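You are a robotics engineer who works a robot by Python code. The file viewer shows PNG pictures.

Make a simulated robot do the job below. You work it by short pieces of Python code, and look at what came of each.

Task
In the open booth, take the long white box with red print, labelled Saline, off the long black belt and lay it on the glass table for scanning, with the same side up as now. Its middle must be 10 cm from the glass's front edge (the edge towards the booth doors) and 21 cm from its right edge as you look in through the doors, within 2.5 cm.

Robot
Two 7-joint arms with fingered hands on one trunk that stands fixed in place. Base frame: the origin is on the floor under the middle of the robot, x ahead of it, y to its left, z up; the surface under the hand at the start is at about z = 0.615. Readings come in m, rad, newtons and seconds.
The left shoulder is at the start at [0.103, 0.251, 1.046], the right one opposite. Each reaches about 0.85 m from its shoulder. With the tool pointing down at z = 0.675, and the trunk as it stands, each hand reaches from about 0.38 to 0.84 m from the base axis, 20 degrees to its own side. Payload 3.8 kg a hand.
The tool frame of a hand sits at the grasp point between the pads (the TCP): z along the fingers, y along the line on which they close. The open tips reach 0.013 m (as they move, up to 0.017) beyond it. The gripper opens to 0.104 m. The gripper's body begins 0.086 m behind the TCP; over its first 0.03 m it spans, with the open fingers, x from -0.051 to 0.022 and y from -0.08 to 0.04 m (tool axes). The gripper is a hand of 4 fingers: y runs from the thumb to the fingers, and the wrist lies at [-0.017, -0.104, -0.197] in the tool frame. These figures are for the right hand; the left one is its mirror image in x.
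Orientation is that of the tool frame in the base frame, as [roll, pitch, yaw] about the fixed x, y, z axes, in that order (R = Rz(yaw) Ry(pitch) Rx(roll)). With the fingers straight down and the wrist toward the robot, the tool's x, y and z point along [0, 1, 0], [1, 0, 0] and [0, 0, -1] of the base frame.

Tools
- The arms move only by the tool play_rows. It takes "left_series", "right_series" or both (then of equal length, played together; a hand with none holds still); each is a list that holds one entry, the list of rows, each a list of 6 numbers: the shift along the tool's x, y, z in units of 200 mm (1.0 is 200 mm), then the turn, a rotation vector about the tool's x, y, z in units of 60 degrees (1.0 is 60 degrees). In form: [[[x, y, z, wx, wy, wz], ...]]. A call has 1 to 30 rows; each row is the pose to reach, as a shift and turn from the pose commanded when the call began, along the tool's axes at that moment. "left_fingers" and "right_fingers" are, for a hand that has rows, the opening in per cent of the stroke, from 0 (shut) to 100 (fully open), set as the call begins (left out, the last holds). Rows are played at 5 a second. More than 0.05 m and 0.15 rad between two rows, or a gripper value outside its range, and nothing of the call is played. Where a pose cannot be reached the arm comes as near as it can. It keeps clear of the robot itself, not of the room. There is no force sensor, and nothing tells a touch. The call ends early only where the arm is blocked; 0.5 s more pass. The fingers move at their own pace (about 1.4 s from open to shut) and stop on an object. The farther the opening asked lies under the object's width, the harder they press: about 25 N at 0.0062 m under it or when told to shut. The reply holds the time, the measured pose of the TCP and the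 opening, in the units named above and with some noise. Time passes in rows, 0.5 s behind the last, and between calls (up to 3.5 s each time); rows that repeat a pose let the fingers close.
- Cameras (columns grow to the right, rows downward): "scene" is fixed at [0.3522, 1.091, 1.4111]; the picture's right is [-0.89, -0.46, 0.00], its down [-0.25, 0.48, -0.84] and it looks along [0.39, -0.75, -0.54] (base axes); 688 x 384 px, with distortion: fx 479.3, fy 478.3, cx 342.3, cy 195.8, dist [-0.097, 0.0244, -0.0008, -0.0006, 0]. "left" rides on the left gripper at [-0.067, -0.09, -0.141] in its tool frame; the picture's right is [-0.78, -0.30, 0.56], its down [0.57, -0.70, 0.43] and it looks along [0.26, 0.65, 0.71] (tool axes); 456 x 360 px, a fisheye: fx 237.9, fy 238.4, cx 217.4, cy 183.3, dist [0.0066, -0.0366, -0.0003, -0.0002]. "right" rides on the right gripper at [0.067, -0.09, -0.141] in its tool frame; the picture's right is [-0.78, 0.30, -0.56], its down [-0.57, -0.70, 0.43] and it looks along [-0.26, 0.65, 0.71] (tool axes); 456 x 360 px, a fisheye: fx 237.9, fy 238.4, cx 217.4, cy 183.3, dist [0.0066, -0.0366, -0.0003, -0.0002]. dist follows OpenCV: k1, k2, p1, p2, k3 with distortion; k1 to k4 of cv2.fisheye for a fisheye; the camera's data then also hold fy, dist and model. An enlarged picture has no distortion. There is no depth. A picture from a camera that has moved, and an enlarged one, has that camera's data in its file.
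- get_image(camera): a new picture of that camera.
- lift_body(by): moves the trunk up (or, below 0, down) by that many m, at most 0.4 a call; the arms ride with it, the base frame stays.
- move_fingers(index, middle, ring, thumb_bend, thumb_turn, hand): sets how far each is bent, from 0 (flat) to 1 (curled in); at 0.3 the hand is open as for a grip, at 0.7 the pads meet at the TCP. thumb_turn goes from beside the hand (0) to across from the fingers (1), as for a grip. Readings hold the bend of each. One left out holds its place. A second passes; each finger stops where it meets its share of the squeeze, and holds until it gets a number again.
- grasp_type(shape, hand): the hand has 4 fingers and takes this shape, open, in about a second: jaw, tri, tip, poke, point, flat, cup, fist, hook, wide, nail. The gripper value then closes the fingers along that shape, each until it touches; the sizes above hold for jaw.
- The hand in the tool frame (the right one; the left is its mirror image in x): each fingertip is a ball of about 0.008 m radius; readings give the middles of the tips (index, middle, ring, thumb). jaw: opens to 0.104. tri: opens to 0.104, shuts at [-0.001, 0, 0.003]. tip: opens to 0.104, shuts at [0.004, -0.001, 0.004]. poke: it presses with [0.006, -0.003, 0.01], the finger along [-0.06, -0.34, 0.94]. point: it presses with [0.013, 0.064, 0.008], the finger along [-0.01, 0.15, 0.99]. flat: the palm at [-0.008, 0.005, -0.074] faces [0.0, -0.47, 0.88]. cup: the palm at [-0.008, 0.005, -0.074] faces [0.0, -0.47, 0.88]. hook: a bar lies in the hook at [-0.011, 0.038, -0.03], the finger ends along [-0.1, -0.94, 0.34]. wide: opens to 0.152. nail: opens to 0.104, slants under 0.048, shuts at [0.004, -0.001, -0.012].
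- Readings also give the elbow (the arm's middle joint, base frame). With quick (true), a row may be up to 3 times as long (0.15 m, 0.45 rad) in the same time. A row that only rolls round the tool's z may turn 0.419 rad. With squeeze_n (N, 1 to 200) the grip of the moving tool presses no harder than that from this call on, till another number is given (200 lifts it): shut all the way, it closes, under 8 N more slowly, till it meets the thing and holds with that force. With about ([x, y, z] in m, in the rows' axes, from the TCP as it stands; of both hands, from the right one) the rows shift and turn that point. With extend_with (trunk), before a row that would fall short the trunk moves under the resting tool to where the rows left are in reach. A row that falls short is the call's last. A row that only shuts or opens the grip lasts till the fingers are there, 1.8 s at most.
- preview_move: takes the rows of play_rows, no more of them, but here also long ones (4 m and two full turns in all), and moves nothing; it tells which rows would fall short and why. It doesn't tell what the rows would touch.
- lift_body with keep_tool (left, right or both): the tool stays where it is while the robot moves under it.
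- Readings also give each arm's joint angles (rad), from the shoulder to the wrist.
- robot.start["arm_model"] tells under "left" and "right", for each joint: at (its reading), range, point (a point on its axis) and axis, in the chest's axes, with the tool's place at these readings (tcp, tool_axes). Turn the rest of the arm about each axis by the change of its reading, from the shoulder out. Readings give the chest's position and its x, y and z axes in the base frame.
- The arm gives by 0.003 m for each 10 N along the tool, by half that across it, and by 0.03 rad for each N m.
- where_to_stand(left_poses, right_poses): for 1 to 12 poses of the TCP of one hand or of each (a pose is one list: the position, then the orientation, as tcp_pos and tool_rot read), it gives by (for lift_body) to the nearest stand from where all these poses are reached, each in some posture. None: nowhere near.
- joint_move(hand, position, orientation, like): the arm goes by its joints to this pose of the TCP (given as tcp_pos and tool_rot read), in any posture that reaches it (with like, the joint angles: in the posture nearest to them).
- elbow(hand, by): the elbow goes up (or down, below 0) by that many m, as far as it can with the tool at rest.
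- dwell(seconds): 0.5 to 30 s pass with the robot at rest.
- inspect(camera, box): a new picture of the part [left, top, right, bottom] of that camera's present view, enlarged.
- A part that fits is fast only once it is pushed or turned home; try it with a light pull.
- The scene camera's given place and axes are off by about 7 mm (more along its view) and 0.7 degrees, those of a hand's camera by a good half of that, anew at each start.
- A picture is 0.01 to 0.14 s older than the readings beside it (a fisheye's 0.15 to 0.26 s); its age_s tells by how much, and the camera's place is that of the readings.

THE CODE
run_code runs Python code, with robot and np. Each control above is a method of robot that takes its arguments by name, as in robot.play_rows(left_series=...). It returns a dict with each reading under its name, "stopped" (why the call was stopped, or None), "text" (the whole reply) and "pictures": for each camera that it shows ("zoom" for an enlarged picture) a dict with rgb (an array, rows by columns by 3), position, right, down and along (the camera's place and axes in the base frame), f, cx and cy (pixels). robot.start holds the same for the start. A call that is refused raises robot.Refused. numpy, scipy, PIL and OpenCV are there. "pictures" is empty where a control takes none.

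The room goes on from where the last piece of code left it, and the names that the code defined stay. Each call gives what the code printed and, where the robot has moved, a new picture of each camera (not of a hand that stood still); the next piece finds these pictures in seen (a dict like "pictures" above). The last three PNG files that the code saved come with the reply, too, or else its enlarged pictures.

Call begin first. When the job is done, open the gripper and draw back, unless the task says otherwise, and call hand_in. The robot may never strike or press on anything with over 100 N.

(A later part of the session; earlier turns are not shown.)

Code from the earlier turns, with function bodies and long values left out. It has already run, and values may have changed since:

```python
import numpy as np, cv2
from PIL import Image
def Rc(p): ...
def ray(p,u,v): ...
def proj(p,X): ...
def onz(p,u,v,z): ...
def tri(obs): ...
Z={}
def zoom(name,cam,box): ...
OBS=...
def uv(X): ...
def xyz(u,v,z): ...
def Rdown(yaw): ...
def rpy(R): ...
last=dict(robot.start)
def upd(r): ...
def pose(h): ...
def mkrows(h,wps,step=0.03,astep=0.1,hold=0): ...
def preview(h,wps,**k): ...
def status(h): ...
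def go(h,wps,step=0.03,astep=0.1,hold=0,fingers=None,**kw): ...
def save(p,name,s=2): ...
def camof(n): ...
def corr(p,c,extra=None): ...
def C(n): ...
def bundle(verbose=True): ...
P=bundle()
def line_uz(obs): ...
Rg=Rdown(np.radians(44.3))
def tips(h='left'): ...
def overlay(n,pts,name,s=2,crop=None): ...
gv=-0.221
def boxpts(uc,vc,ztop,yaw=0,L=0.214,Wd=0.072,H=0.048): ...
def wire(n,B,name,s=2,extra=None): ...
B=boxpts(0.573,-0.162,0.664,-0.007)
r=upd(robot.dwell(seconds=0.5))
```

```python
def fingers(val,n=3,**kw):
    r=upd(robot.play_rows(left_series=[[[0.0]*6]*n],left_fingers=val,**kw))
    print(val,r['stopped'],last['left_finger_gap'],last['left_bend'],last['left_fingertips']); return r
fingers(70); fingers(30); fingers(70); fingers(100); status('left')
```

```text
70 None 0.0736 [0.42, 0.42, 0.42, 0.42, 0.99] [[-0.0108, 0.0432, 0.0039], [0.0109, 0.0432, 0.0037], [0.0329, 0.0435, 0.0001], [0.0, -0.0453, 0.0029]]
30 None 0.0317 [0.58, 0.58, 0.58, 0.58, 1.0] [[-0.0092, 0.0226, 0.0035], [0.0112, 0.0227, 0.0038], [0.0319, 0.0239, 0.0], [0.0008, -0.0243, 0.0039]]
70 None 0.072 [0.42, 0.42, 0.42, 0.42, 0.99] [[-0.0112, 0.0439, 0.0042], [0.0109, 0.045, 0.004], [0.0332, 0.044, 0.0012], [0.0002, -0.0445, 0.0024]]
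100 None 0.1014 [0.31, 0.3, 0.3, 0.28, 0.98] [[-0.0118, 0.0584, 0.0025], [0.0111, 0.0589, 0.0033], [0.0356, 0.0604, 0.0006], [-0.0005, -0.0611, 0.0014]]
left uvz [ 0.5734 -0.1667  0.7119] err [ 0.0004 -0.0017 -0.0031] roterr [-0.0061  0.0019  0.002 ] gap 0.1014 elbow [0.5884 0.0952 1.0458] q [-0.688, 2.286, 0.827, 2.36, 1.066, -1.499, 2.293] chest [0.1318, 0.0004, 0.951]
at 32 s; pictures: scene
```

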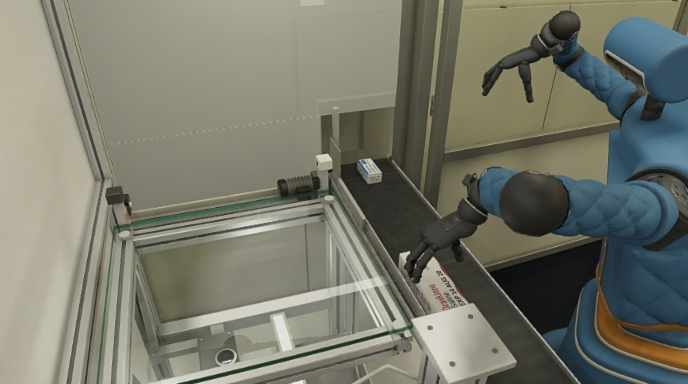

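```python
gu=0.5745; gv=-0.164
r=go('left',[(xyz(gu,gv,0.69),Rg),(xyz(gu,gv,0.656),Rg)],step=0.006,hold=2)
print(last['left_bend'],[uv(t) for t in tips()])
Z['L8']=robot.get_image(camera='left')['pictures']['left']
zoom('s8','scene',[370,225,480,330])
B=boxpts(0.574,-0.162,0.664,0.0)
wire('L8',B,'o1',extra=tips())
```

```text
rows 13 stopped None
left uvz [ 0.5743 -0.1651  0.6544] err [-0.0002 -0.0011 -0.0016] roterr [-0.0061  0.0019  0.002 ] gap 0.1014 elbow [0.5935 0.0705 1.0164] q [-0.834, 2.334, 0.761, 2.316, 0.909, -1.449, 2.398] chest [0.1318, 0.0003, 0.951]
[0.31, 0.3, 0.3, 0.28, 0.98] [array([ 0.6327, -0.1771,  0.6516]), array([ 0.6333, -0.1542,  0.6507]), array([ 0.6349, -0.1297,  0.6534]), array([ 0.5132, -0.1654,  0.6533])]
s8 {'position': array([0.3522, 1.091 , 1.4111]), 'right': array([-0.8874, -0.461 ,  0.    ]), 'down': array([-0.2502,  0.4816, -0.8399]), 'along': array([ 0.3872, -0.7454, -0.5427]), 'f': 1704.8, 'cx': 45.6, 'cy': -104.3, 'age_s': 0.087, 'rgb': (382, 688, 3)}
at 35 s; pictures: scene, left, s8.png, o1.png
```

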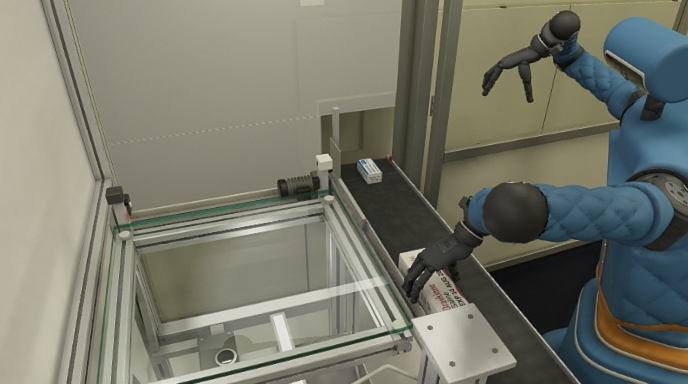

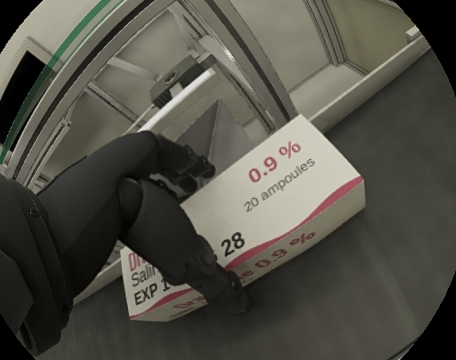

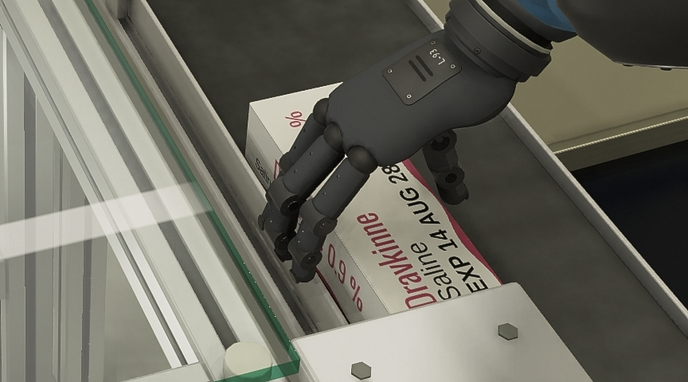

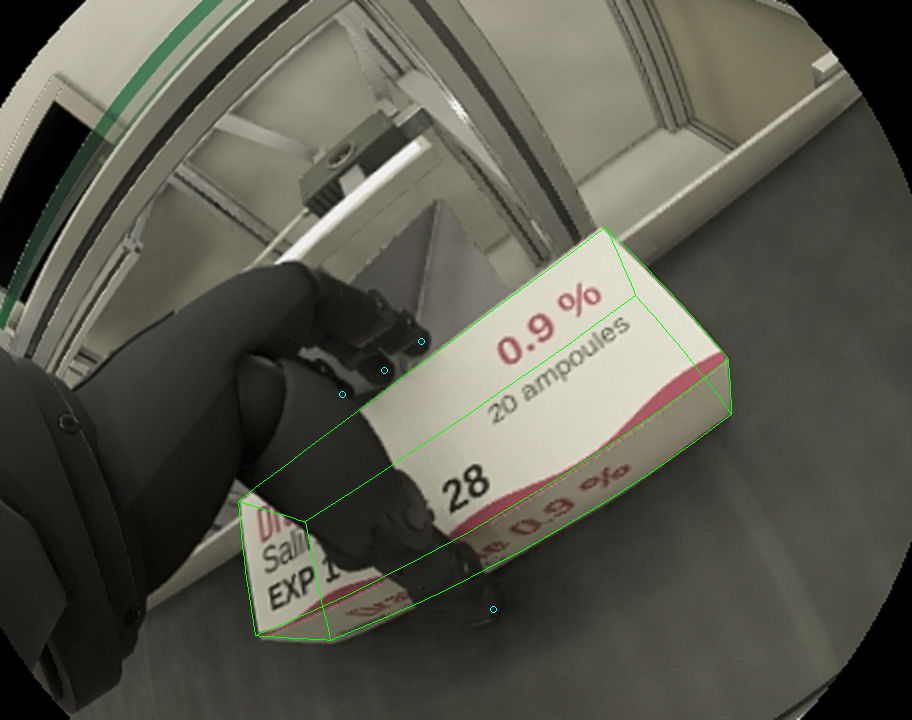

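```python
r=go('left',[(xyz(gu,gv,0.654),Rg)],hold=1)
fingers(0,n=8,squeeze_n=15); status('left')
print([uv(t) for t in tips()])
Z['L9']=robot.get_image(camera='left')['pictures']['left']
zoom('s9','scene',[370,225,480,330])
wire('L9',B,'o1',extra=tips())
```

```text
rows 2 stopped None
left uvz [ 0.5753 -0.1654  0.6513] err [ 0.0008 -0.0014 -0.0027] roterr [-0.0061  0.0019  0.002 ] gap 0.1014 elbow [0.5957 0.0718 1.0158] q [-0.84, 2.334, 0.759, 2.313, 0.904, -1.445, 2.398] chest [0.1318, 0.0003, 0.951]
0 None 0.0739 [0.46, 0.47, 0.47, 0.37, 0.99] [[-0.01, 0.0377, 0.0035], [0.012, 0.0384, 0.0041], [0.0336, 0.0377, 0.0], [0.0001, -0.0484, 0.0042]]
left uvz [ 0.5753 -0.1656  0.6514] err [ 0.0008 -0.0016 -0.0026] roterr [-0.0053  0.0026  0.001 ] gap 0.0739 elbow [0.5957 0.0718 1.0158] q [-0.84, 2.334, 0.759, 2.314, 0.901, -1.447, 2.4] chest [0.1318, 0.0003, 0.9509]
[array([ 0.6129, -0.1758,  0.6477]), array([ 0.6137, -0.1538,  0.6471]), array([ 0.6131, -0.1322,  0.6511]), array([ 0.5268, -0.1653,  0.6475])]
s9 {'position': array([0.3522, 1.091 , 1.4111]), 'right': array([-0.8874, -0.461 ,  0.    ]), 'down': array([-0.2502,  0.4816, -0.8399]), 'along': array([ 0.3872, -0.7454, -0.5427]), 'f': 1704.8, 'cx': 45.6, 'cy': -104.3, 'age_s': 0.114, 'rgb': (382, 688, 3)}
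at 38 s; pictures: scene, left, s9.png, o1.png
```

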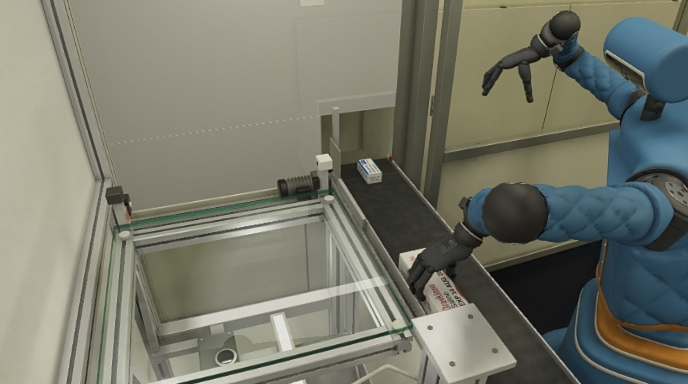

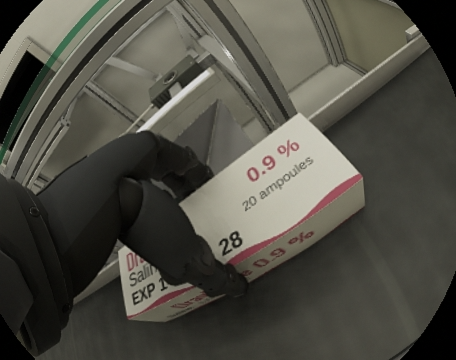

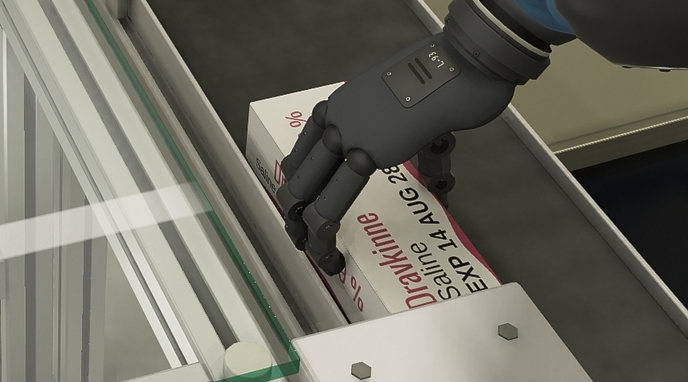

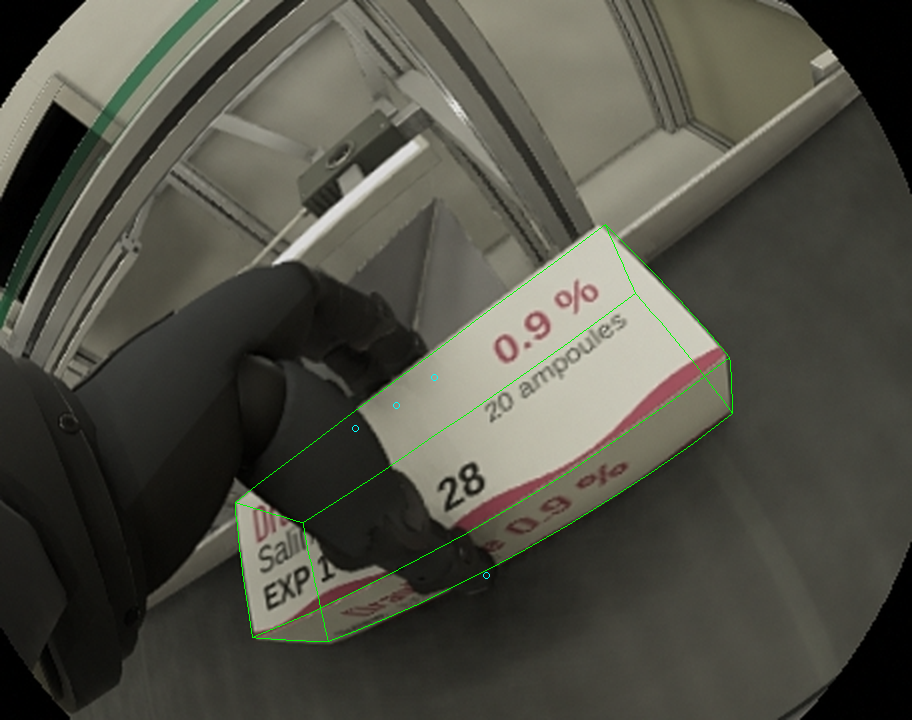

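```python
p9,R9=pose('left'); Btool=(B-p9)@R9   # box corners in the tool frame
def held(): 
    p,R=pose('left'); return p+Btool@R.T
r=go('left',[(xyz(gu-0.003,gv,0.695),Rg)],step=0.006,hold=2)
print(last['left_bend'],last['left_fingertips'])
Z['L10']=robot.get_image(camera='left')['pictures']['left']
zoom('s10','scene',[370,215,480,330])
wire('L10',held(),'o1',extra=tips()); wire('s10',held(),'o2')
```

```text
rows 9 stopped None
left uvz [ 0.5724 -0.1643  0.6925] err [ 0.0009 -0.0003 -0.0025] roterr [-0.0075  0.0033  0.003 ] gap 0.0739 elbow [0.5898 0.0878 1.036 ] q [-0.728, 2.306, 0.794, 2.356, 1.016, -1.48, 2.339] chest [0.132, 0.0005, 0.9509]
[0.46, 0.47, 0.47, 0.37, 0.99] [[-0.01, 0.0377, 0.0035], [0.012, 0.0384, 0.0041], [0.0336, 0.0377, 0.0], [0.0001, -0.0484, 0.0042]]
s10 {'position': array([0.3522, 1.091 , 1.4111]), 'right': array([-0.8874, -0.461 ,  0.    ]), 'down': array([-0.2502,  0.4816, -0.8399]), 'along': array([ 0.3872, -0.7454, -0.5427]), 'f': 1559.2, 'cx': 71.1, 'cy': -62.8, 'age_s': 0.078, 'rgb': (382, 688, 3)}
at 40 s; pictures: scene, left, s10.png, o1.png, o2.png
```

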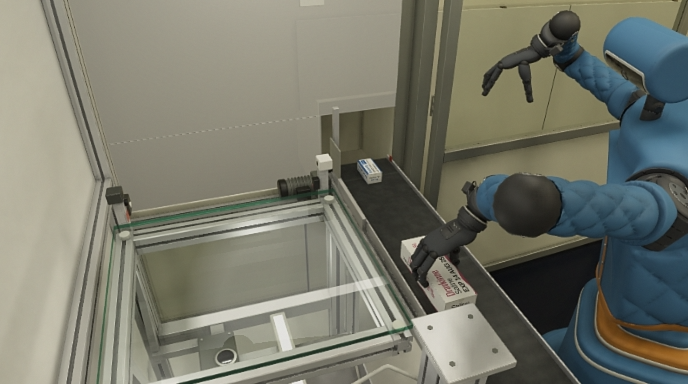

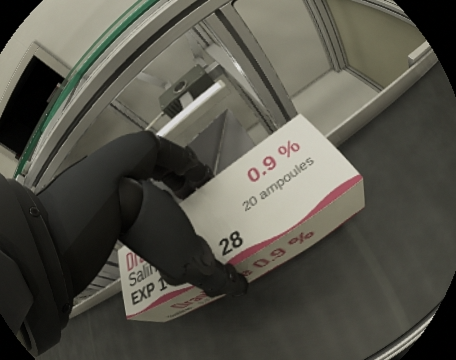

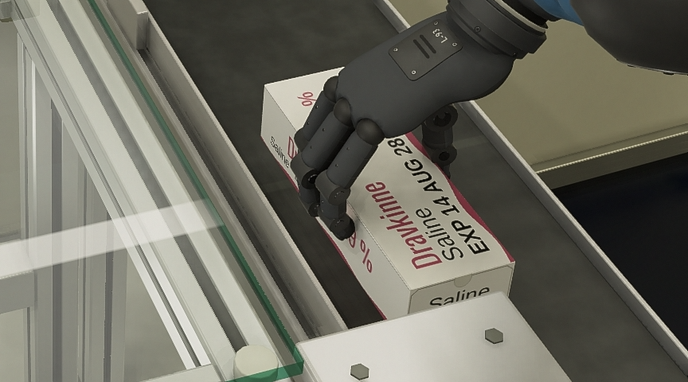

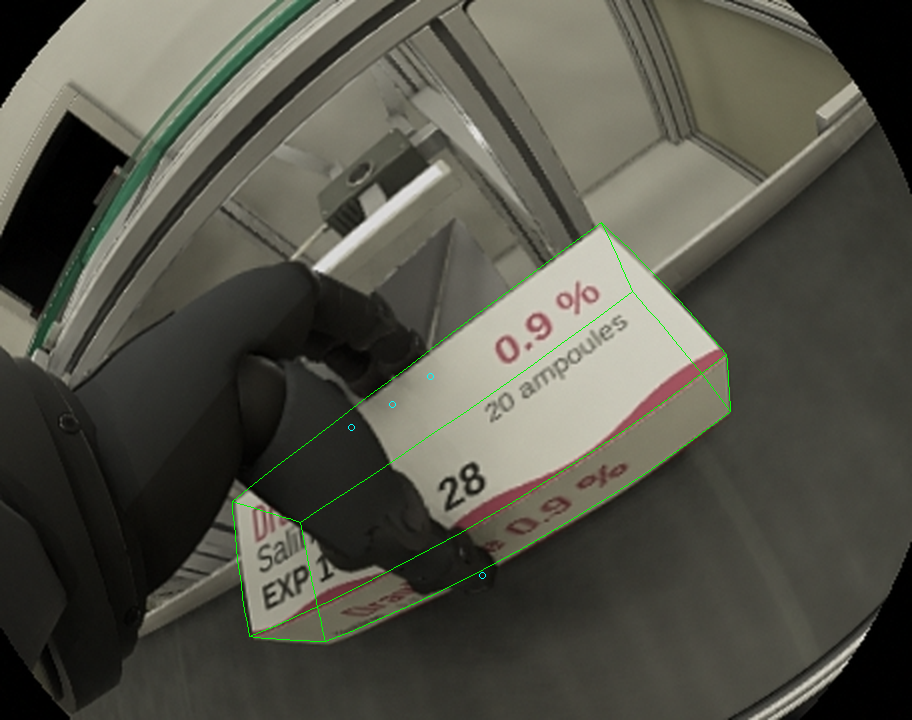

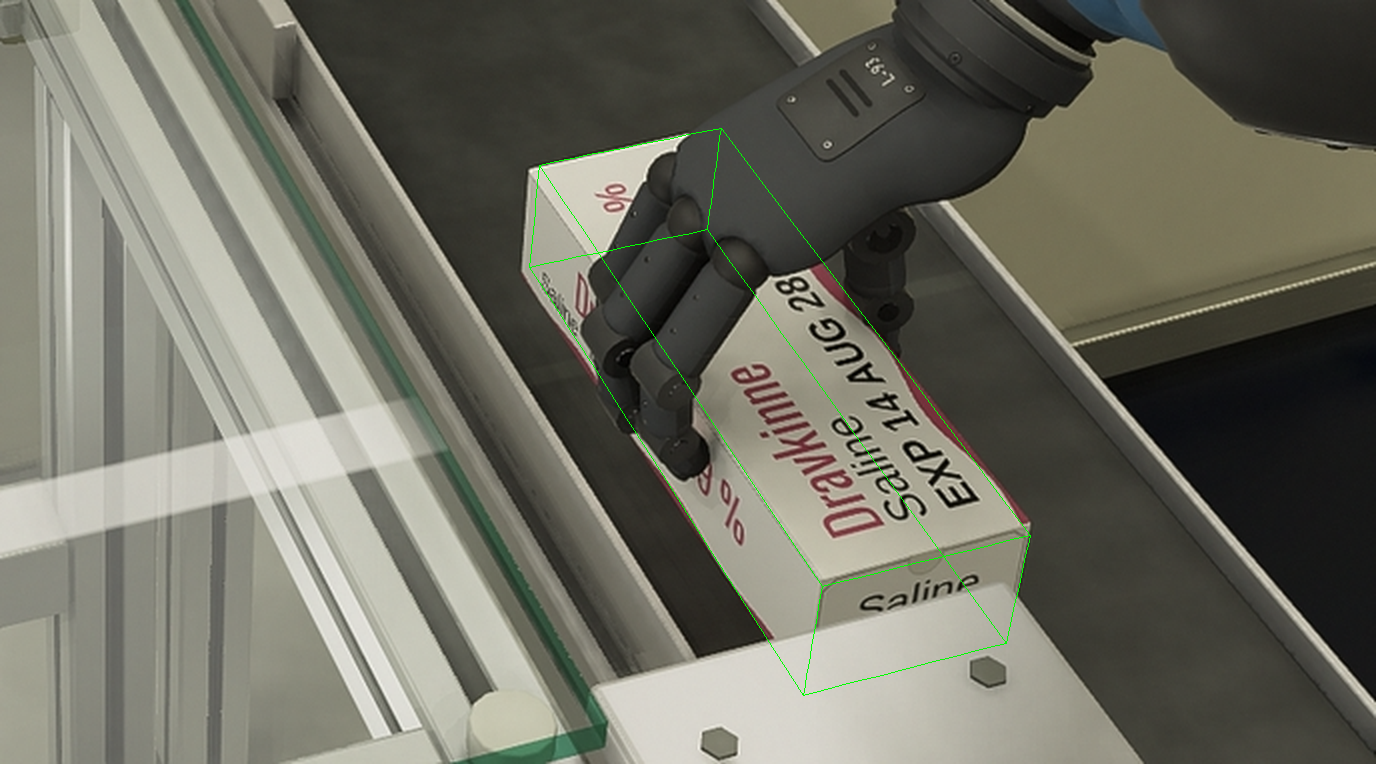

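```python
Rp=Rdown(np.radians(44.8))
wp=[(xyz(0.5715,gv,0.93),Rg)]
preview('left',wp+[(xyz(0.8507,-0.143,0.93),Rp),(xyz(0.8507,-0.143,0.855),Rp)],step=0.03)
r=go('left',wp,step=0.015,hold=1)
print(last['left_bend'])
Z['L11']=robot.get_image(camera='left')['pictures']['left']
wire('L11',held(),'o1',extra=tips())
```

```text
every row is in reach
left fingertips at the last pose, as now bent (base frame): [[0.742, 0.515, 0.848], [0.727, 0.53, 0.848], [0.711, 0.545, 0.852], [0.674, 0.461, 0.848]]
rows 17 stopped None
left uvz [ 0.5731 -0.1653  0.9285] err [ 0.0016 -0.0013 -0.0015] roterr [-0.0011  0.0026  0.001 ] gap 0.0727 elbow [0.539  0.1457 1.126 ] q [-0.22, 2.264, 1.073, 2.176, 1.623, -1.724, 1.864] chest [0.1327, 0.0002, 0.947]
[0.47, 0.47, 0.47, 0.37, 0.99]
at 44 s; pictures: scene, left, o1.png
```

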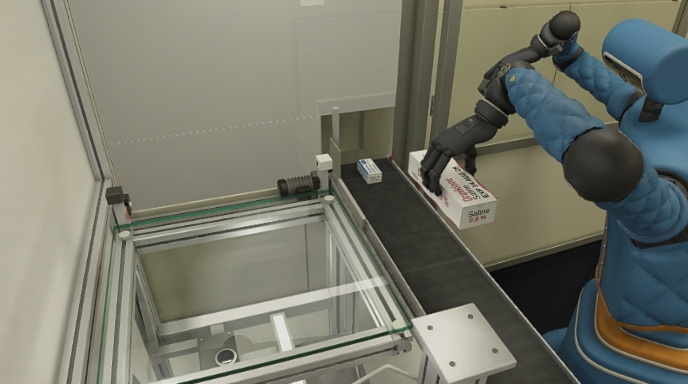

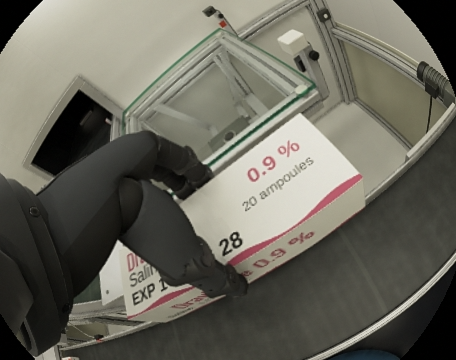

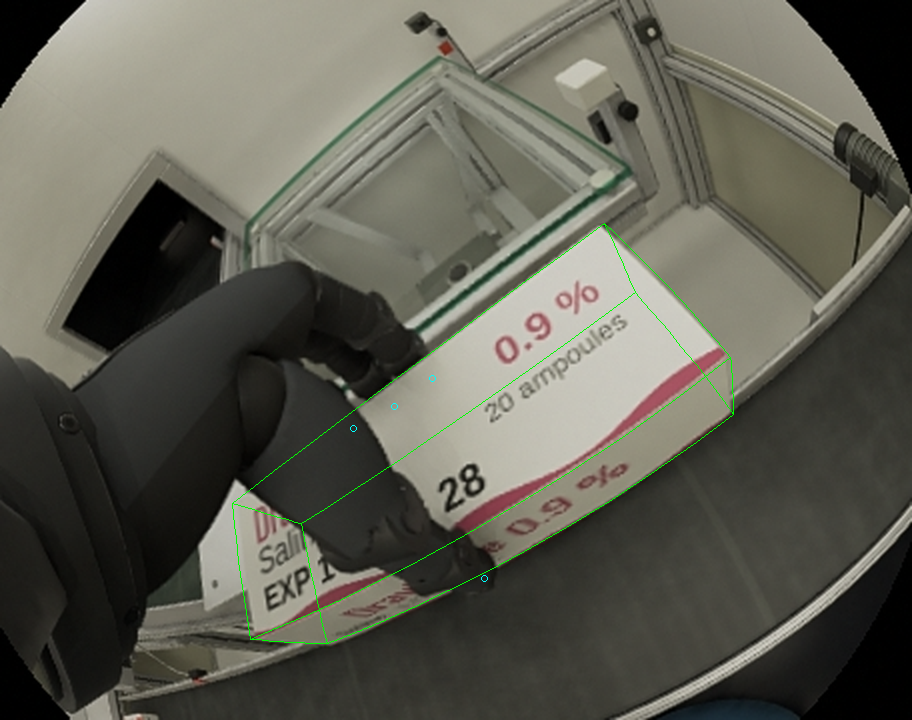

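```python
zoom('l11_gFR','left',[270,25,340,115])
r=go('left',[(xyz(0.8507,-0.143,0.93),Rp),(xyz(0.8507,-0.143,0.90),Rp)],step=0.015,hold=2)
print(last['left_bend'])
Z['L12']=robot.get_image(camera='left')['pictures']['left']
zoom('s12','scene',[240,150,430,345])
G=np.array([P[k] for k in('gFR','gFL','gBR','padFR','padFL','padBR','red')])
wire('L12',held(),'o1',extra=G); wire('s12',held(),'o2',extra=G)
```

```text
l11_gFR {'position': array([0.5072, 0.1757, 1.0674]), 'right': array([ 0.329 , -0.7613, -0.5589]), 'down': array([-0.9033, -0.0812, -0.4211]), 'along': array([ 0.2753,  0.6434, -0.7144]), 'f': 753.1, 'cx': -123.9, 'cy': 681.5, 'age_s': 0.19, 'rgb': (456, 456, 3)}
rows 24 stopped None
left uvz [ 0.8514 -0.1434  0.8968] err [ 0.0007 -0.0004 -0.0032] roterr [-0.0011  0.0011  0.0013] gap 0.0727 elbow [0.5774 0.1227 1.0681] q [-0.546, 2.225, 0.965, 1.319, 1.382, -1.33, 1.129] chest [0.1325, -0.0002, 0.952]
[0.47, 0.47, 0.47, 0.38, 0.99]
s12 {'position': array([0.3522, 1.091 , 1.4111]), 'right': array([-0.8874, -0.461 ,  0.    ]), 'down': array([-0.2502,  0.4816, -0.8399]), 'along': array([ 0.3872, -0.7454, -0.5427]), 'f': 926.1, 'cx': 358.2, 'cy': 89.1, 'age_s': 0.061, 'rgb': (382, 688, 3)}
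at 49 s; pictures: scene, left, s12.png, o1.png, o2.png
```

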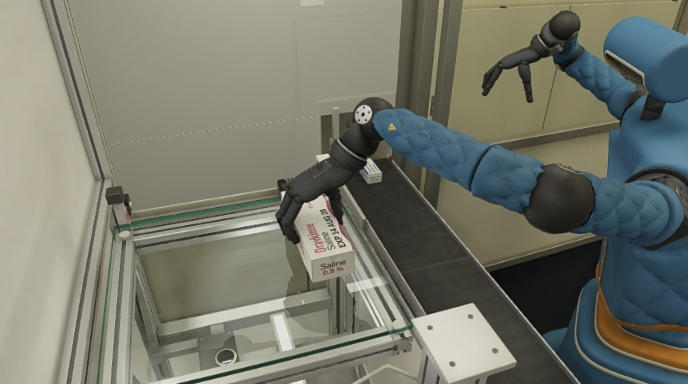

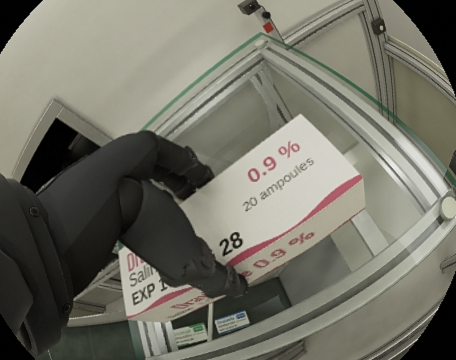

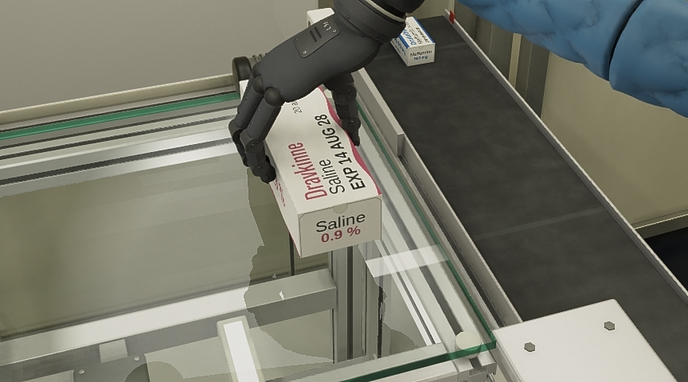

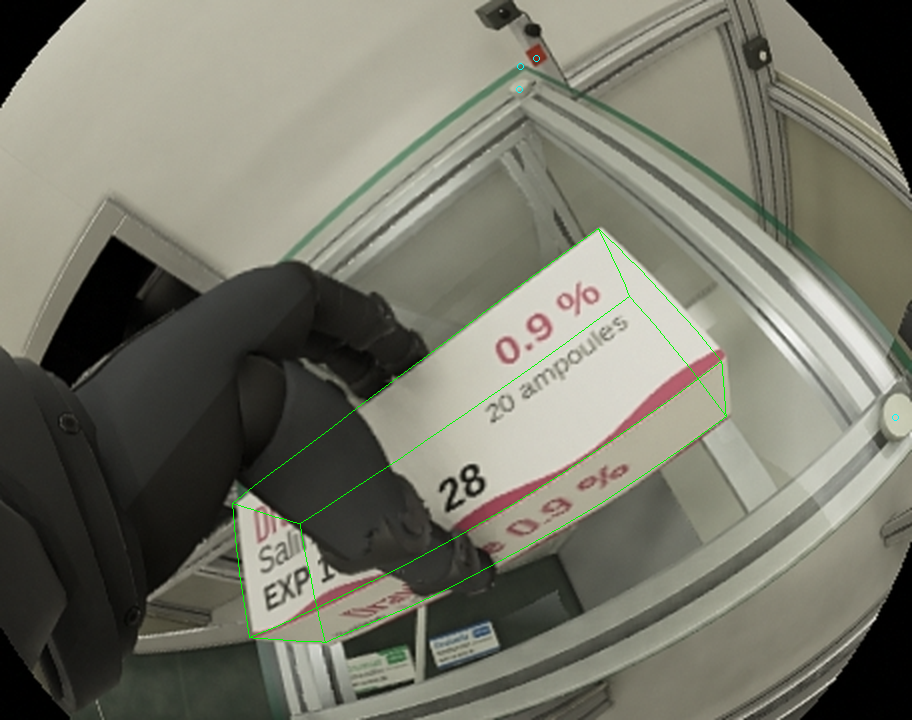

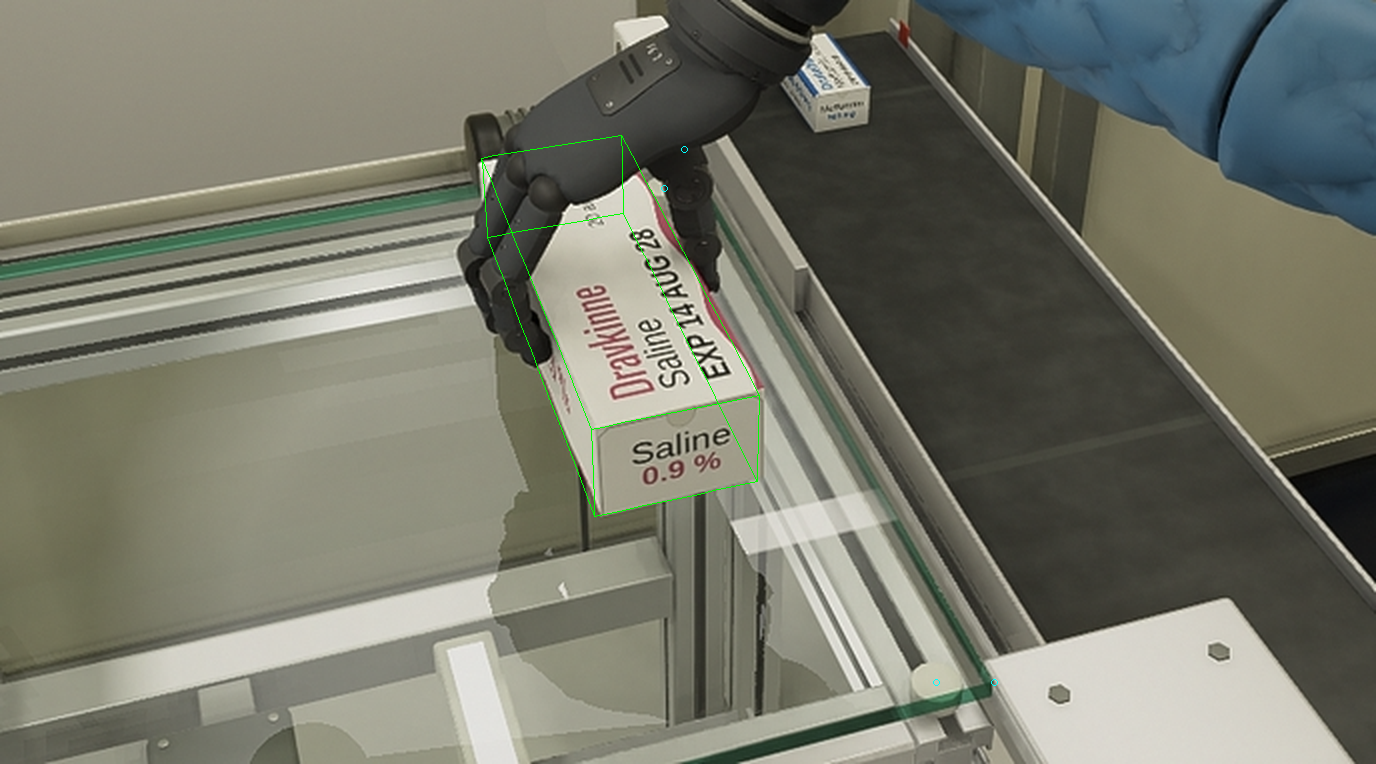

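```python
zoom('l12_gBR','left',[235,5,295,65])
zoom('l12_gFR','left',[396,165,456,225])
Image.fromarray(Z['l11_gFR']['rgb']).save('l11_gFR.png')
```

```text
l12_gBR {'position': array([0.691 , 0.3838, 1.0375]), 'right': array([ 0.337 , -0.7595, -0.5564]), 'down': array([-0.9012, -0.0891, -0.4241]), 'along': array([ 0.2726,  0.6444, -0.7144]), 'f': 1008.8, 'cx': -31.8, 'cy': 1003.5, 'age_s': 0.164, 'rgb': (456, 456, 3)}
l12_gFR {'position': array([0.691 , 0.3838, 1.0375]), 'right': array([ 0.337 , -0.7595, -0.5564]), 'down': array([-0.9012, -0.0891, -0.4241]), 'along': array([ 0.2726,  0.6444, -0.7144]), 'f': 561.5, 'cx': -531.3, 'cy': 178.7, 'age_s': 0.164, 'rgb': (456, 456, 3)}
at 49 s; pictures: l12_gBR.png, l12_gFR.png, l11_gFR.png
```

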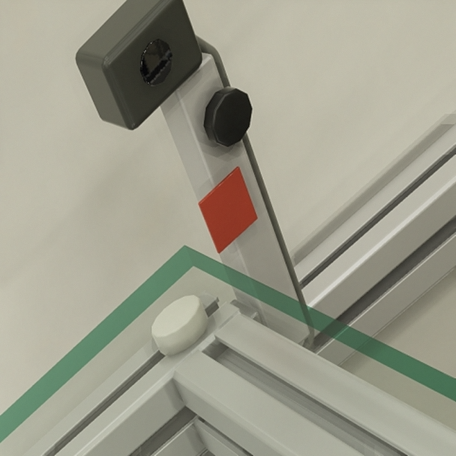

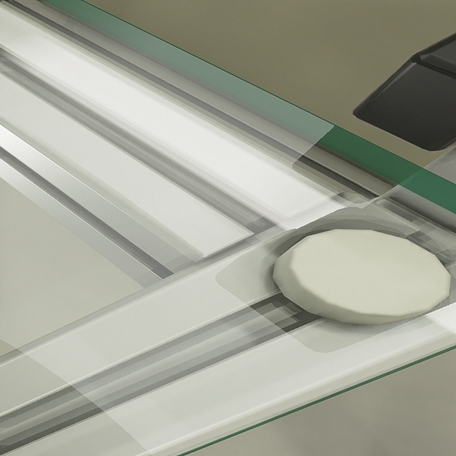

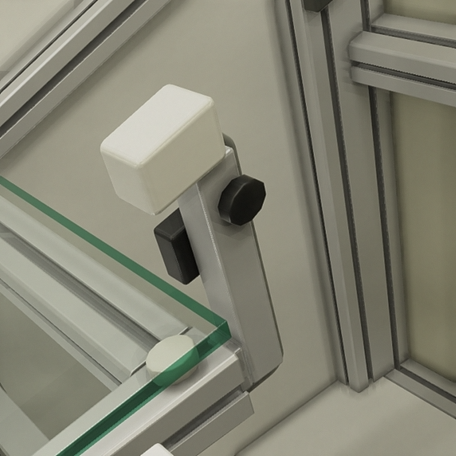

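```python
OBS['gBR']+=[('l12_gBR',185,245)]
OBS['padBR']+=[('l12_gBR',177,317)]
OBS['red']+=[('l12_gBR',229,210)]
OBS['padFR']+=[('l12_gFR',370,272),('l11_gFR',170,354)]
OBS['gFR']+=[('l11_gFR',227,322)]
P=bundle()
ef=P['gFL']-P['gFR']; er=P['gBR']-P['gFR']; ef[2]=0;er[2]=0
print(np.linalg.norm(ef),np.linalg.norm(er),np.degrees(np.arctan2(ef[1],ef[0]))-90,np.degrees(np.arctan2(er[1],er[0])))
ef/=np.linalg.norm(ef);er/=np.linalg.norm(er)
T=P['gFR']+0.10*er+0.21*ef; print('target',uv(T),'held centre',uv(held().mean(0)),'bottom',held()[4:,2])
```

```text
cost 18.83546085516138 {'scene': array([ 0.0048, -0.0006,  0.0077, -0.0079,  0.0081,  0.0018]), 'left': array([-0.0011, -0.0013, -0.0034,  0.0018, -0.0013, -0.0014]), 'right': array([-0.0044,  0.0018, -0.0015, -0.0054, -0.0035,  0.0008])}
gFR [ 0.7511 -0.3496  0.8279]
gFL [0.7478 0.0715 0.8294]
gBR [ 1.2218 -0.3474  0.8282]
padFR [ 0.769  -0.33    0.8172]
padFL [0.7658 0.0564 0.8191]
padBR [ 1.2021 -0.3279  0.8169]
bolt1 [0.7241 0.0823 0.8266]
farR [ 0.6164 -0.3252  0.6663]
nearR [ 0.5434 -0.3245  0.6665]
nearL [ 0.5454 -0.1112  0.6679]
farL [ 0.6179 -0.1121  0.6673]
nearLb [ 0.5451 -0.111   0.6183]
red [ 1.1916 -0.3576  0.8406]
0.42113014690517114 0.47068192751701704 45.05395605548401 44.87147652489594
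target [ 0.8495 -0.1392  0.8279] held centre [ 0.8501 -0.1398  0.8854] bottom [0.8613 0.861  0.8615 0.8618]
at 49 s; pictures: none, as the robot has not moved
```

```python
tu,tv=0.8502,-0.1425
for z in(0.874,0.869,0.866):
    r=go('left',[(xyz(tu,tv,z),Rp)],step=0.004,hold=2); print(last['left_bend'],last['left_fingertips'],held()[4:,2])
Z['L13']=robot.get_image(camera='left')['pictures']['left']
zoom('s13','scene',[295,250,375,310])
wire('L13',held(),'o1')
```

```text
rows 9 stopped None
left uvz [ 0.8515 -0.1442  0.8701] err [ 0.0013 -0.0017 -0.0039] roterr [-0.0011  0.0011  0.0013] gap 0.0714 elbow [0.5795 0.1257 1.058 ] q [-0.576, 2.208, 0.944, 1.356, 1.358, -1.288, 1.173] chest [0.1325, -0.0001, 0.952]
[0.47, 0.47, 0.47, 0.38, 0.99] [[-0.0103, 0.0368, 0.0033], [0.012, 0.0371, 0.005], [0.0327, 0.037, 0.0005], [0.0, -0.0491, 0.003]] [0.8346 0.8343 0.8348 0.8351]
rows 4 stopped None
left uvz [ 0.851  -0.1447  0.8655] err [ 0.0008 -0.0022 -0.0035] roterr [-0.0011  0.0011  0.0013] gap 0.0715 elbow [0.5785 0.1302 1.0574] q [-0.581, 2.203, 0.939, 1.367, 1.351, -1.281, 1.183] chest [0.1325, -0.0002, 0.952]
[0.47, 0.47, 0.47, 0.38, 0.99] [[-0.0097, 0.0381, 0.004], [0.0111, 0.0373, 0.0041], [0.0327, 0.037, 0.0005], [0.0007, -0.048, 0.0029]] [0.83   0.8297 0.8302 0.8305]
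rows 3 stopped None
left uvz [ 0.8503 -0.144   0.8656] err [ 0.0001 -0.0015 -0.0004] roterr [ 0.004  -0.0011  0.0013] gap 0.0715 elbow [0.5785 0.1302 1.0574] q [-0.581, 2.203, 0.937, 1.372, 1.346, -1.278, 1.19] chest [0.132, -0.0005, 0.9521]
[0.47, 0.47, 0.47, 0.38, 0.99] [[-0.0097, 0.0381, 0.004], [0.0111, 0.0373, 0.0041], [0.0327, 0.037, 0.0005], [-0.0004, -0.0486, 0.003]] [0.8301 0.8294 0.8303 0.831 ]
s13 {'position': array([0.3522, 1.091 , 1.4111]), 'right': array([-0.8874, -0.461 ,  0.    ]), 'down': array([-0.2502,  0.4816, -0.8399]), 'along': array([ 0.3872, -0.7454, -0.5427]), 'f': 3013.3, 'cx': 389.9, 'cy': -342.3, 'age_s': 0.103, 'rgb': (382, 688, 3)}
at 54 s; pictures: scene, left, s13.png, o1.png
```

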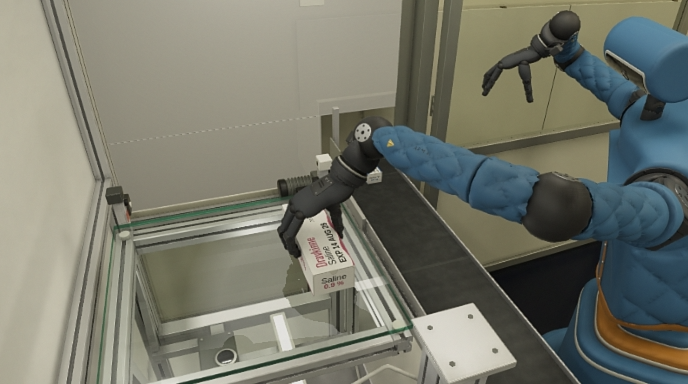

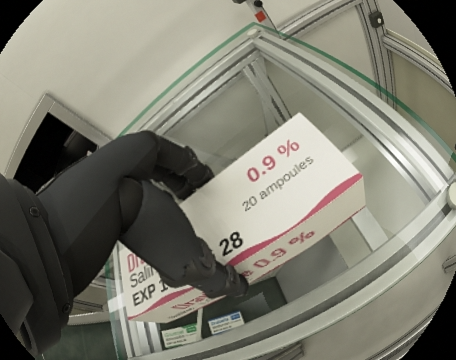

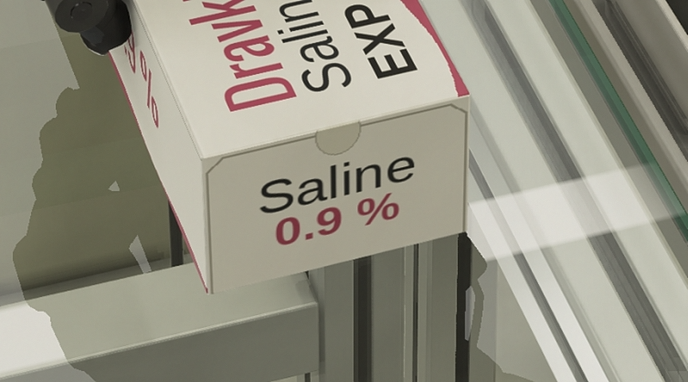

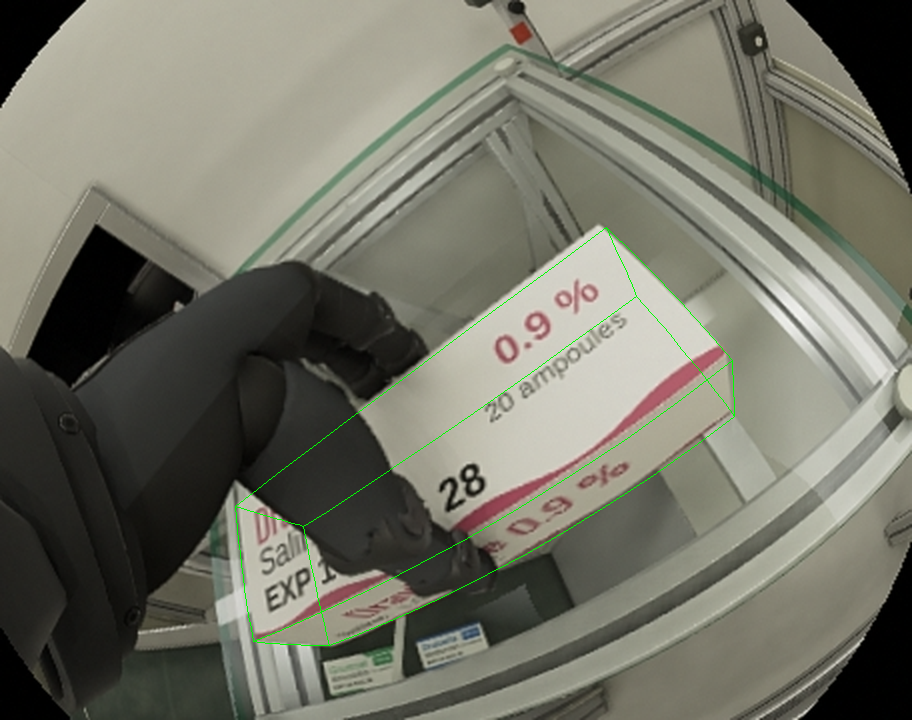

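```python
r=go('left',[(xyz(tu,tv,0.8635),Rp)],step=0.004,hold=2); print(last['left_bend'],last['left_fingertips'],held()[4:,2])
zoom('s14','scene',[295,250,375,310])
```

```text
rows 3 stopped None
left uvz [ 0.8507 -0.1441  0.8651] err [ 0.0005 -0.0016  0.0016] roterr [ 0.0025 -0.0025  0.0013] gap 0.0706 elbow [0.5785 0.1302 1.0574] q [-0.585, 2.203, 0.937, 1.368, 1.347, -1.276, 1.189] chest [0.1303, -0.0001, 0.9512]
[0.47, 0.47, 0.47, 0.38, 0.99] [[-0.0096, 0.0382, 0.0041], [0.0102, 0.0372, 0.0044], [0.0327, 0.037, 0.0005], [-0.0004, -0.0486, 0.003]] [0.8298 0.8292 0.8296 0.8302]
s14 {'position': array([0.3522, 1.091 , 1.4111]), 'right': array([-0.8874, -0.461 ,  0.    ]), 'down': array([-0.2502,  0.4816, -0.8399]), 'along': array([ 0.3872, -0.7454, -0.5427]), 'f': 3013.3, 'cx': 389.9, 'cy': -342.3, 'age_s': 0.068, 'rgb': (382, 688, 3)}
at 55 s; pictures: scene, s14.png
```

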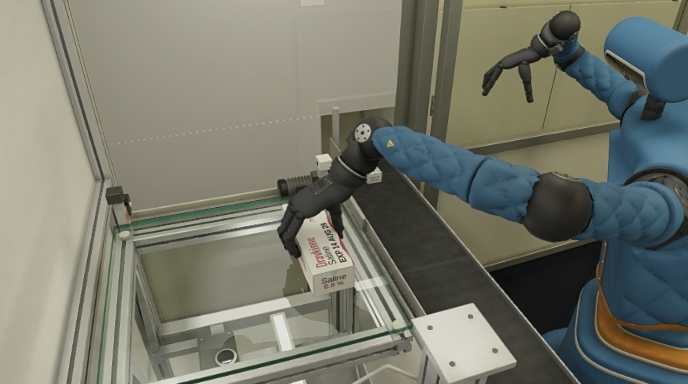

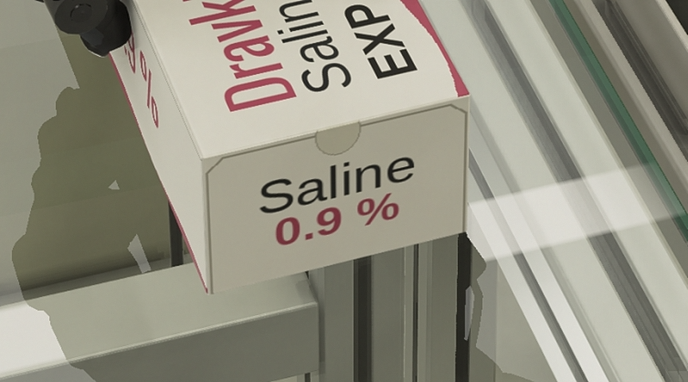

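```python
r=go('left',[(xyz(tu,tv,0.8665),Rp)],step=0.004,hold=1)
fingers(100,n=6); status('left')
zoom('s15','scene',[295,250,375,310])
if last['left_finger_gap']>0.095:
    r=go('left',[(xyz(tu,tv,0.91),Rp)],step=0.008)
    r=go('left',[(xyz(tu,tv,0.99),Rp)],step=0.02,hold=2)
Z['L16']=robot.get_image(camera='left')['pictures']['left']; save(Z['L16'],'L16')
zoom('s16','scene',[260,170,430,345])
```

```text
rows 2 stopped None
left uvz [ 0.8503 -0.1438  0.8654] err [ 0.0001 -0.0013 -0.0011] roterr [ 0.0032 -0.0018  0.0003] gap 0.0709 elbow [0.5782 0.1262 1.0569] q [-0.579, 2.201, 0.935, 1.374, 1.346, -1.278, 1.189] chest [0.1308, -0.0, 0.9511]
100 None 0.1029 [0.31, 0.3, 0.3, 0.3, 0.98] [[-0.0114, 0.0575, 0.0037], [0.0106, 0.0584, 0.0046], [0.0355, 0.0599, 0.0015], [-0.0003, -0.0604, 0.0011]]
left uvz [ 0.8508 -0.1428  0.864 ] err [ 0.0006 -0.0003 -0.0025] roterr [-0.0018  0.0018  0.0023] gap 0.1029 elbow [0.5782 0.1262 1.0569] q [-0.581, 2.199, 0.935, 1.372, 1.349, -1.279, 1.187] chest [0.1308, 0.0003, 0.9511]
s15 {'position': array([0.3522, 1.091 , 1.4111]), 'right': array([-0.8874, -0.461 ,  0.    ]), 'down': array([-0.2502,  0.4816, -0.8399]), 'along': array([ 0.3872, -0.7454, -0.5427]), 'f': 3013.3, 'cx': 389.9, 'cy': -342.3, 'age_s': 0.113, 'rgb': (382, 688, 3)}
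rows 6 stopped None
left uvz [ 0.8502 -0.1431  0.9064] err [-0.     -0.0006 -0.0036] roterr [-0.0018  0.0018  0.0023] gap 0.1029 elbow [0.5747 0.1213 1.0722] q [-0.527, 2.236, 0.953, 1.302, 1.401, -1.335, 1.112] chest [0.1308, 0.0003, 0.9511]
rows 6 stopped None
left uvz [ 0.8519 -0.1418  0.9859] err [ 0.0017  0.0007 -0.0041] roterr [-0.0011  0.0025  0.0023] gap 0.1028 elbow [0.5622 0.1001 1.0994] q [-0.452, 2.335, 1.011, 1.101, 1.478, -1.454, 0.949] chest [0.1343, 0.0005, 0.949]
s16 {'position': array([0.3522, 1.091 , 1.4111]), 'right': array([-0.8874, -0.461 ,  0.    ]), 'down': array([-0.2502,  0.4816, -0.8399]), 'along': array([ 0.3872, -0.7454, -0.5427]), 'f': 1032.1, 'cx': 337.9, 'cy': 55.7, 'age_s': 0.073, 'rgb': (382, 688, 3)}
at 62 s; pictures: scene, left, s15.png, L16.png, s16.png
```

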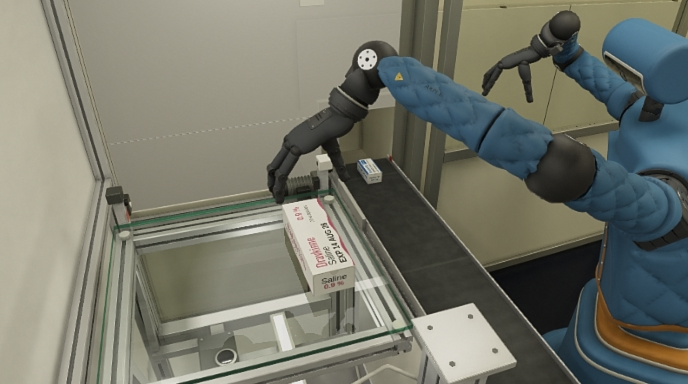

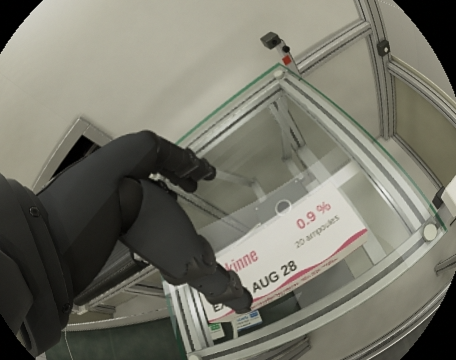

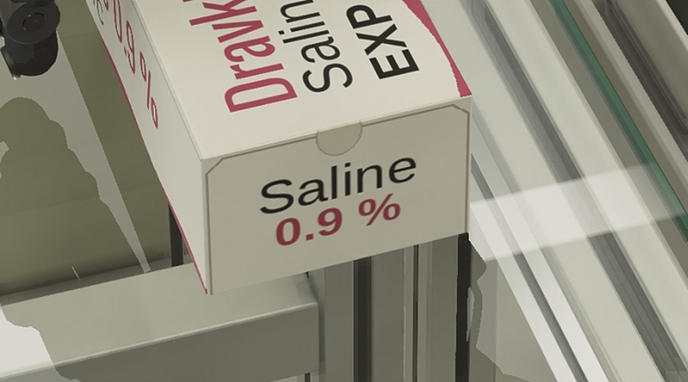

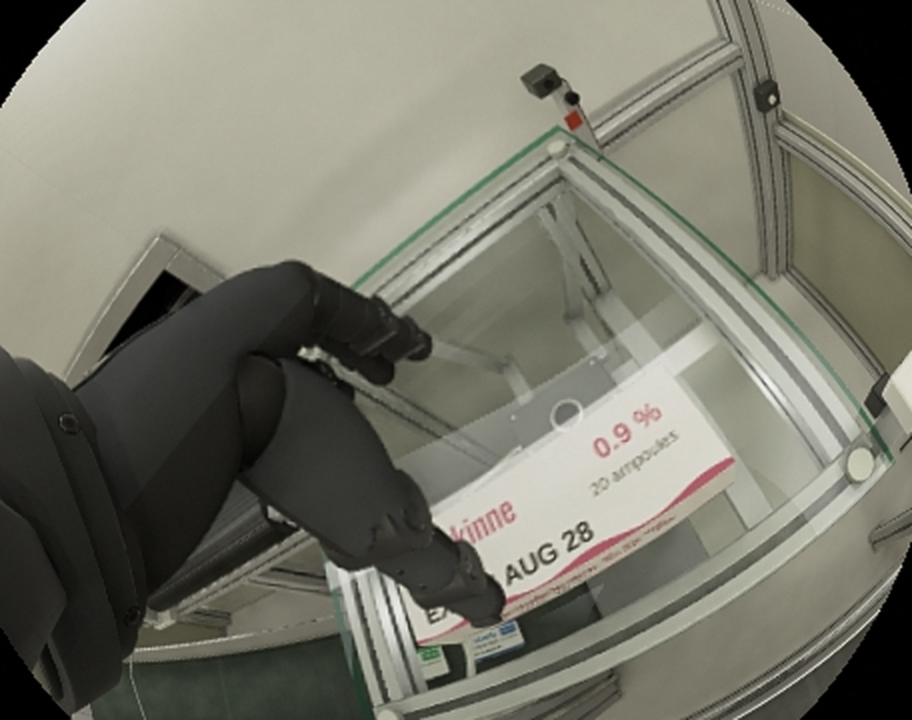

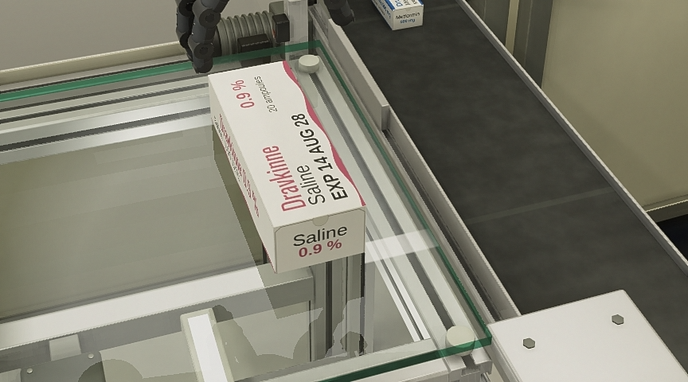

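```python
zt=0.8285+0.0485
def meas(n,pix,s=1):
    X=np.array([onz(C(n),(a+.5)/s-.5,(b+.5)/s-.5,zt) for a,b in pix]); return X
X=meas('s16',[(208,74),(287,60),(365,206),(273,226)]); c=X.mean(0)-P['gFR']
print('scene: front',c@er,'right',c@ef,[uv(x) for x in X])
X=meas('L16',[(662,364),(418,641)],2); c=X.mean(0)-P['gFR']
print('left: front',c@er,'right',c@ef,[uv(x) for x in X])
r=go('left',[(xyz(0.56,-0.12,1.0),Rp)],step=0.025,hold=2)
r=upd(robot.dwell(seconds=2))
zoom('s17','scene',[260,170,430,345])
zoom('s18','scene',[340,140,420,200])
```

```text
scene: front 0.09705946807039449 right 0.2043818774018673 [array([ 0.8869, -0.2506,  0.877 ]), array([ 0.8122, -0.2514,  0.877 ]), array([ 0.8084, -0.0382,  0.877 ]), array([ 0.8813, -0.0377,  0.877 ])]
left: front 0.10267949544171598 right 0.20913866482133697 [array([ 0.89  , -0.2453,  0.877 ]), array([ 0.8156, -0.0341,  0.877 ])]
rows 14 stopped None
left uvz [ 0.561  -0.1217  0.9969] err [ 0.001  -0.0017 -0.0031] roterr [-0.0011  0.0025  0.0023] gap 0.1028 elbow [0.5043 0.1884 1.1459] q [0.045, 2.234, 1.0, 2.129, 1.778, -1.791, 1.717] chest [0.1331, -0.0001, 0.9494]
s17 {'position': array([0.3522, 1.091 , 1.4111]), 'right': array([-0.8874, -0.461 ,  0.    ]), 'down': array([-0.2502,  0.4816, -0.8399]), 'along': array([ 0.3872, -0.7454, -0.5427]), 'f': 1032.1, 'cx': 337.9, 'cy': 55.7, 'age_s': 0.064, 'rgb': (382, 688, 3)}
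s18 {'position': array([0.3522, 1.091 , 1.4111]), 'right': array([-0.8874, -0.461 ,  0.    ]), 'down': array([-0.2502,  0.4816, -0.8399]), 'along': array([ 0.3872, -0.7454, -0.5427]), 'f': 3035.1, 'cx': 104.2, 'cy': 355.0, 'age_s': 0.064, 'rgb': (382, 688, 3)}
at 67 s; pictures: scene, left, s17.png, s18.png
```

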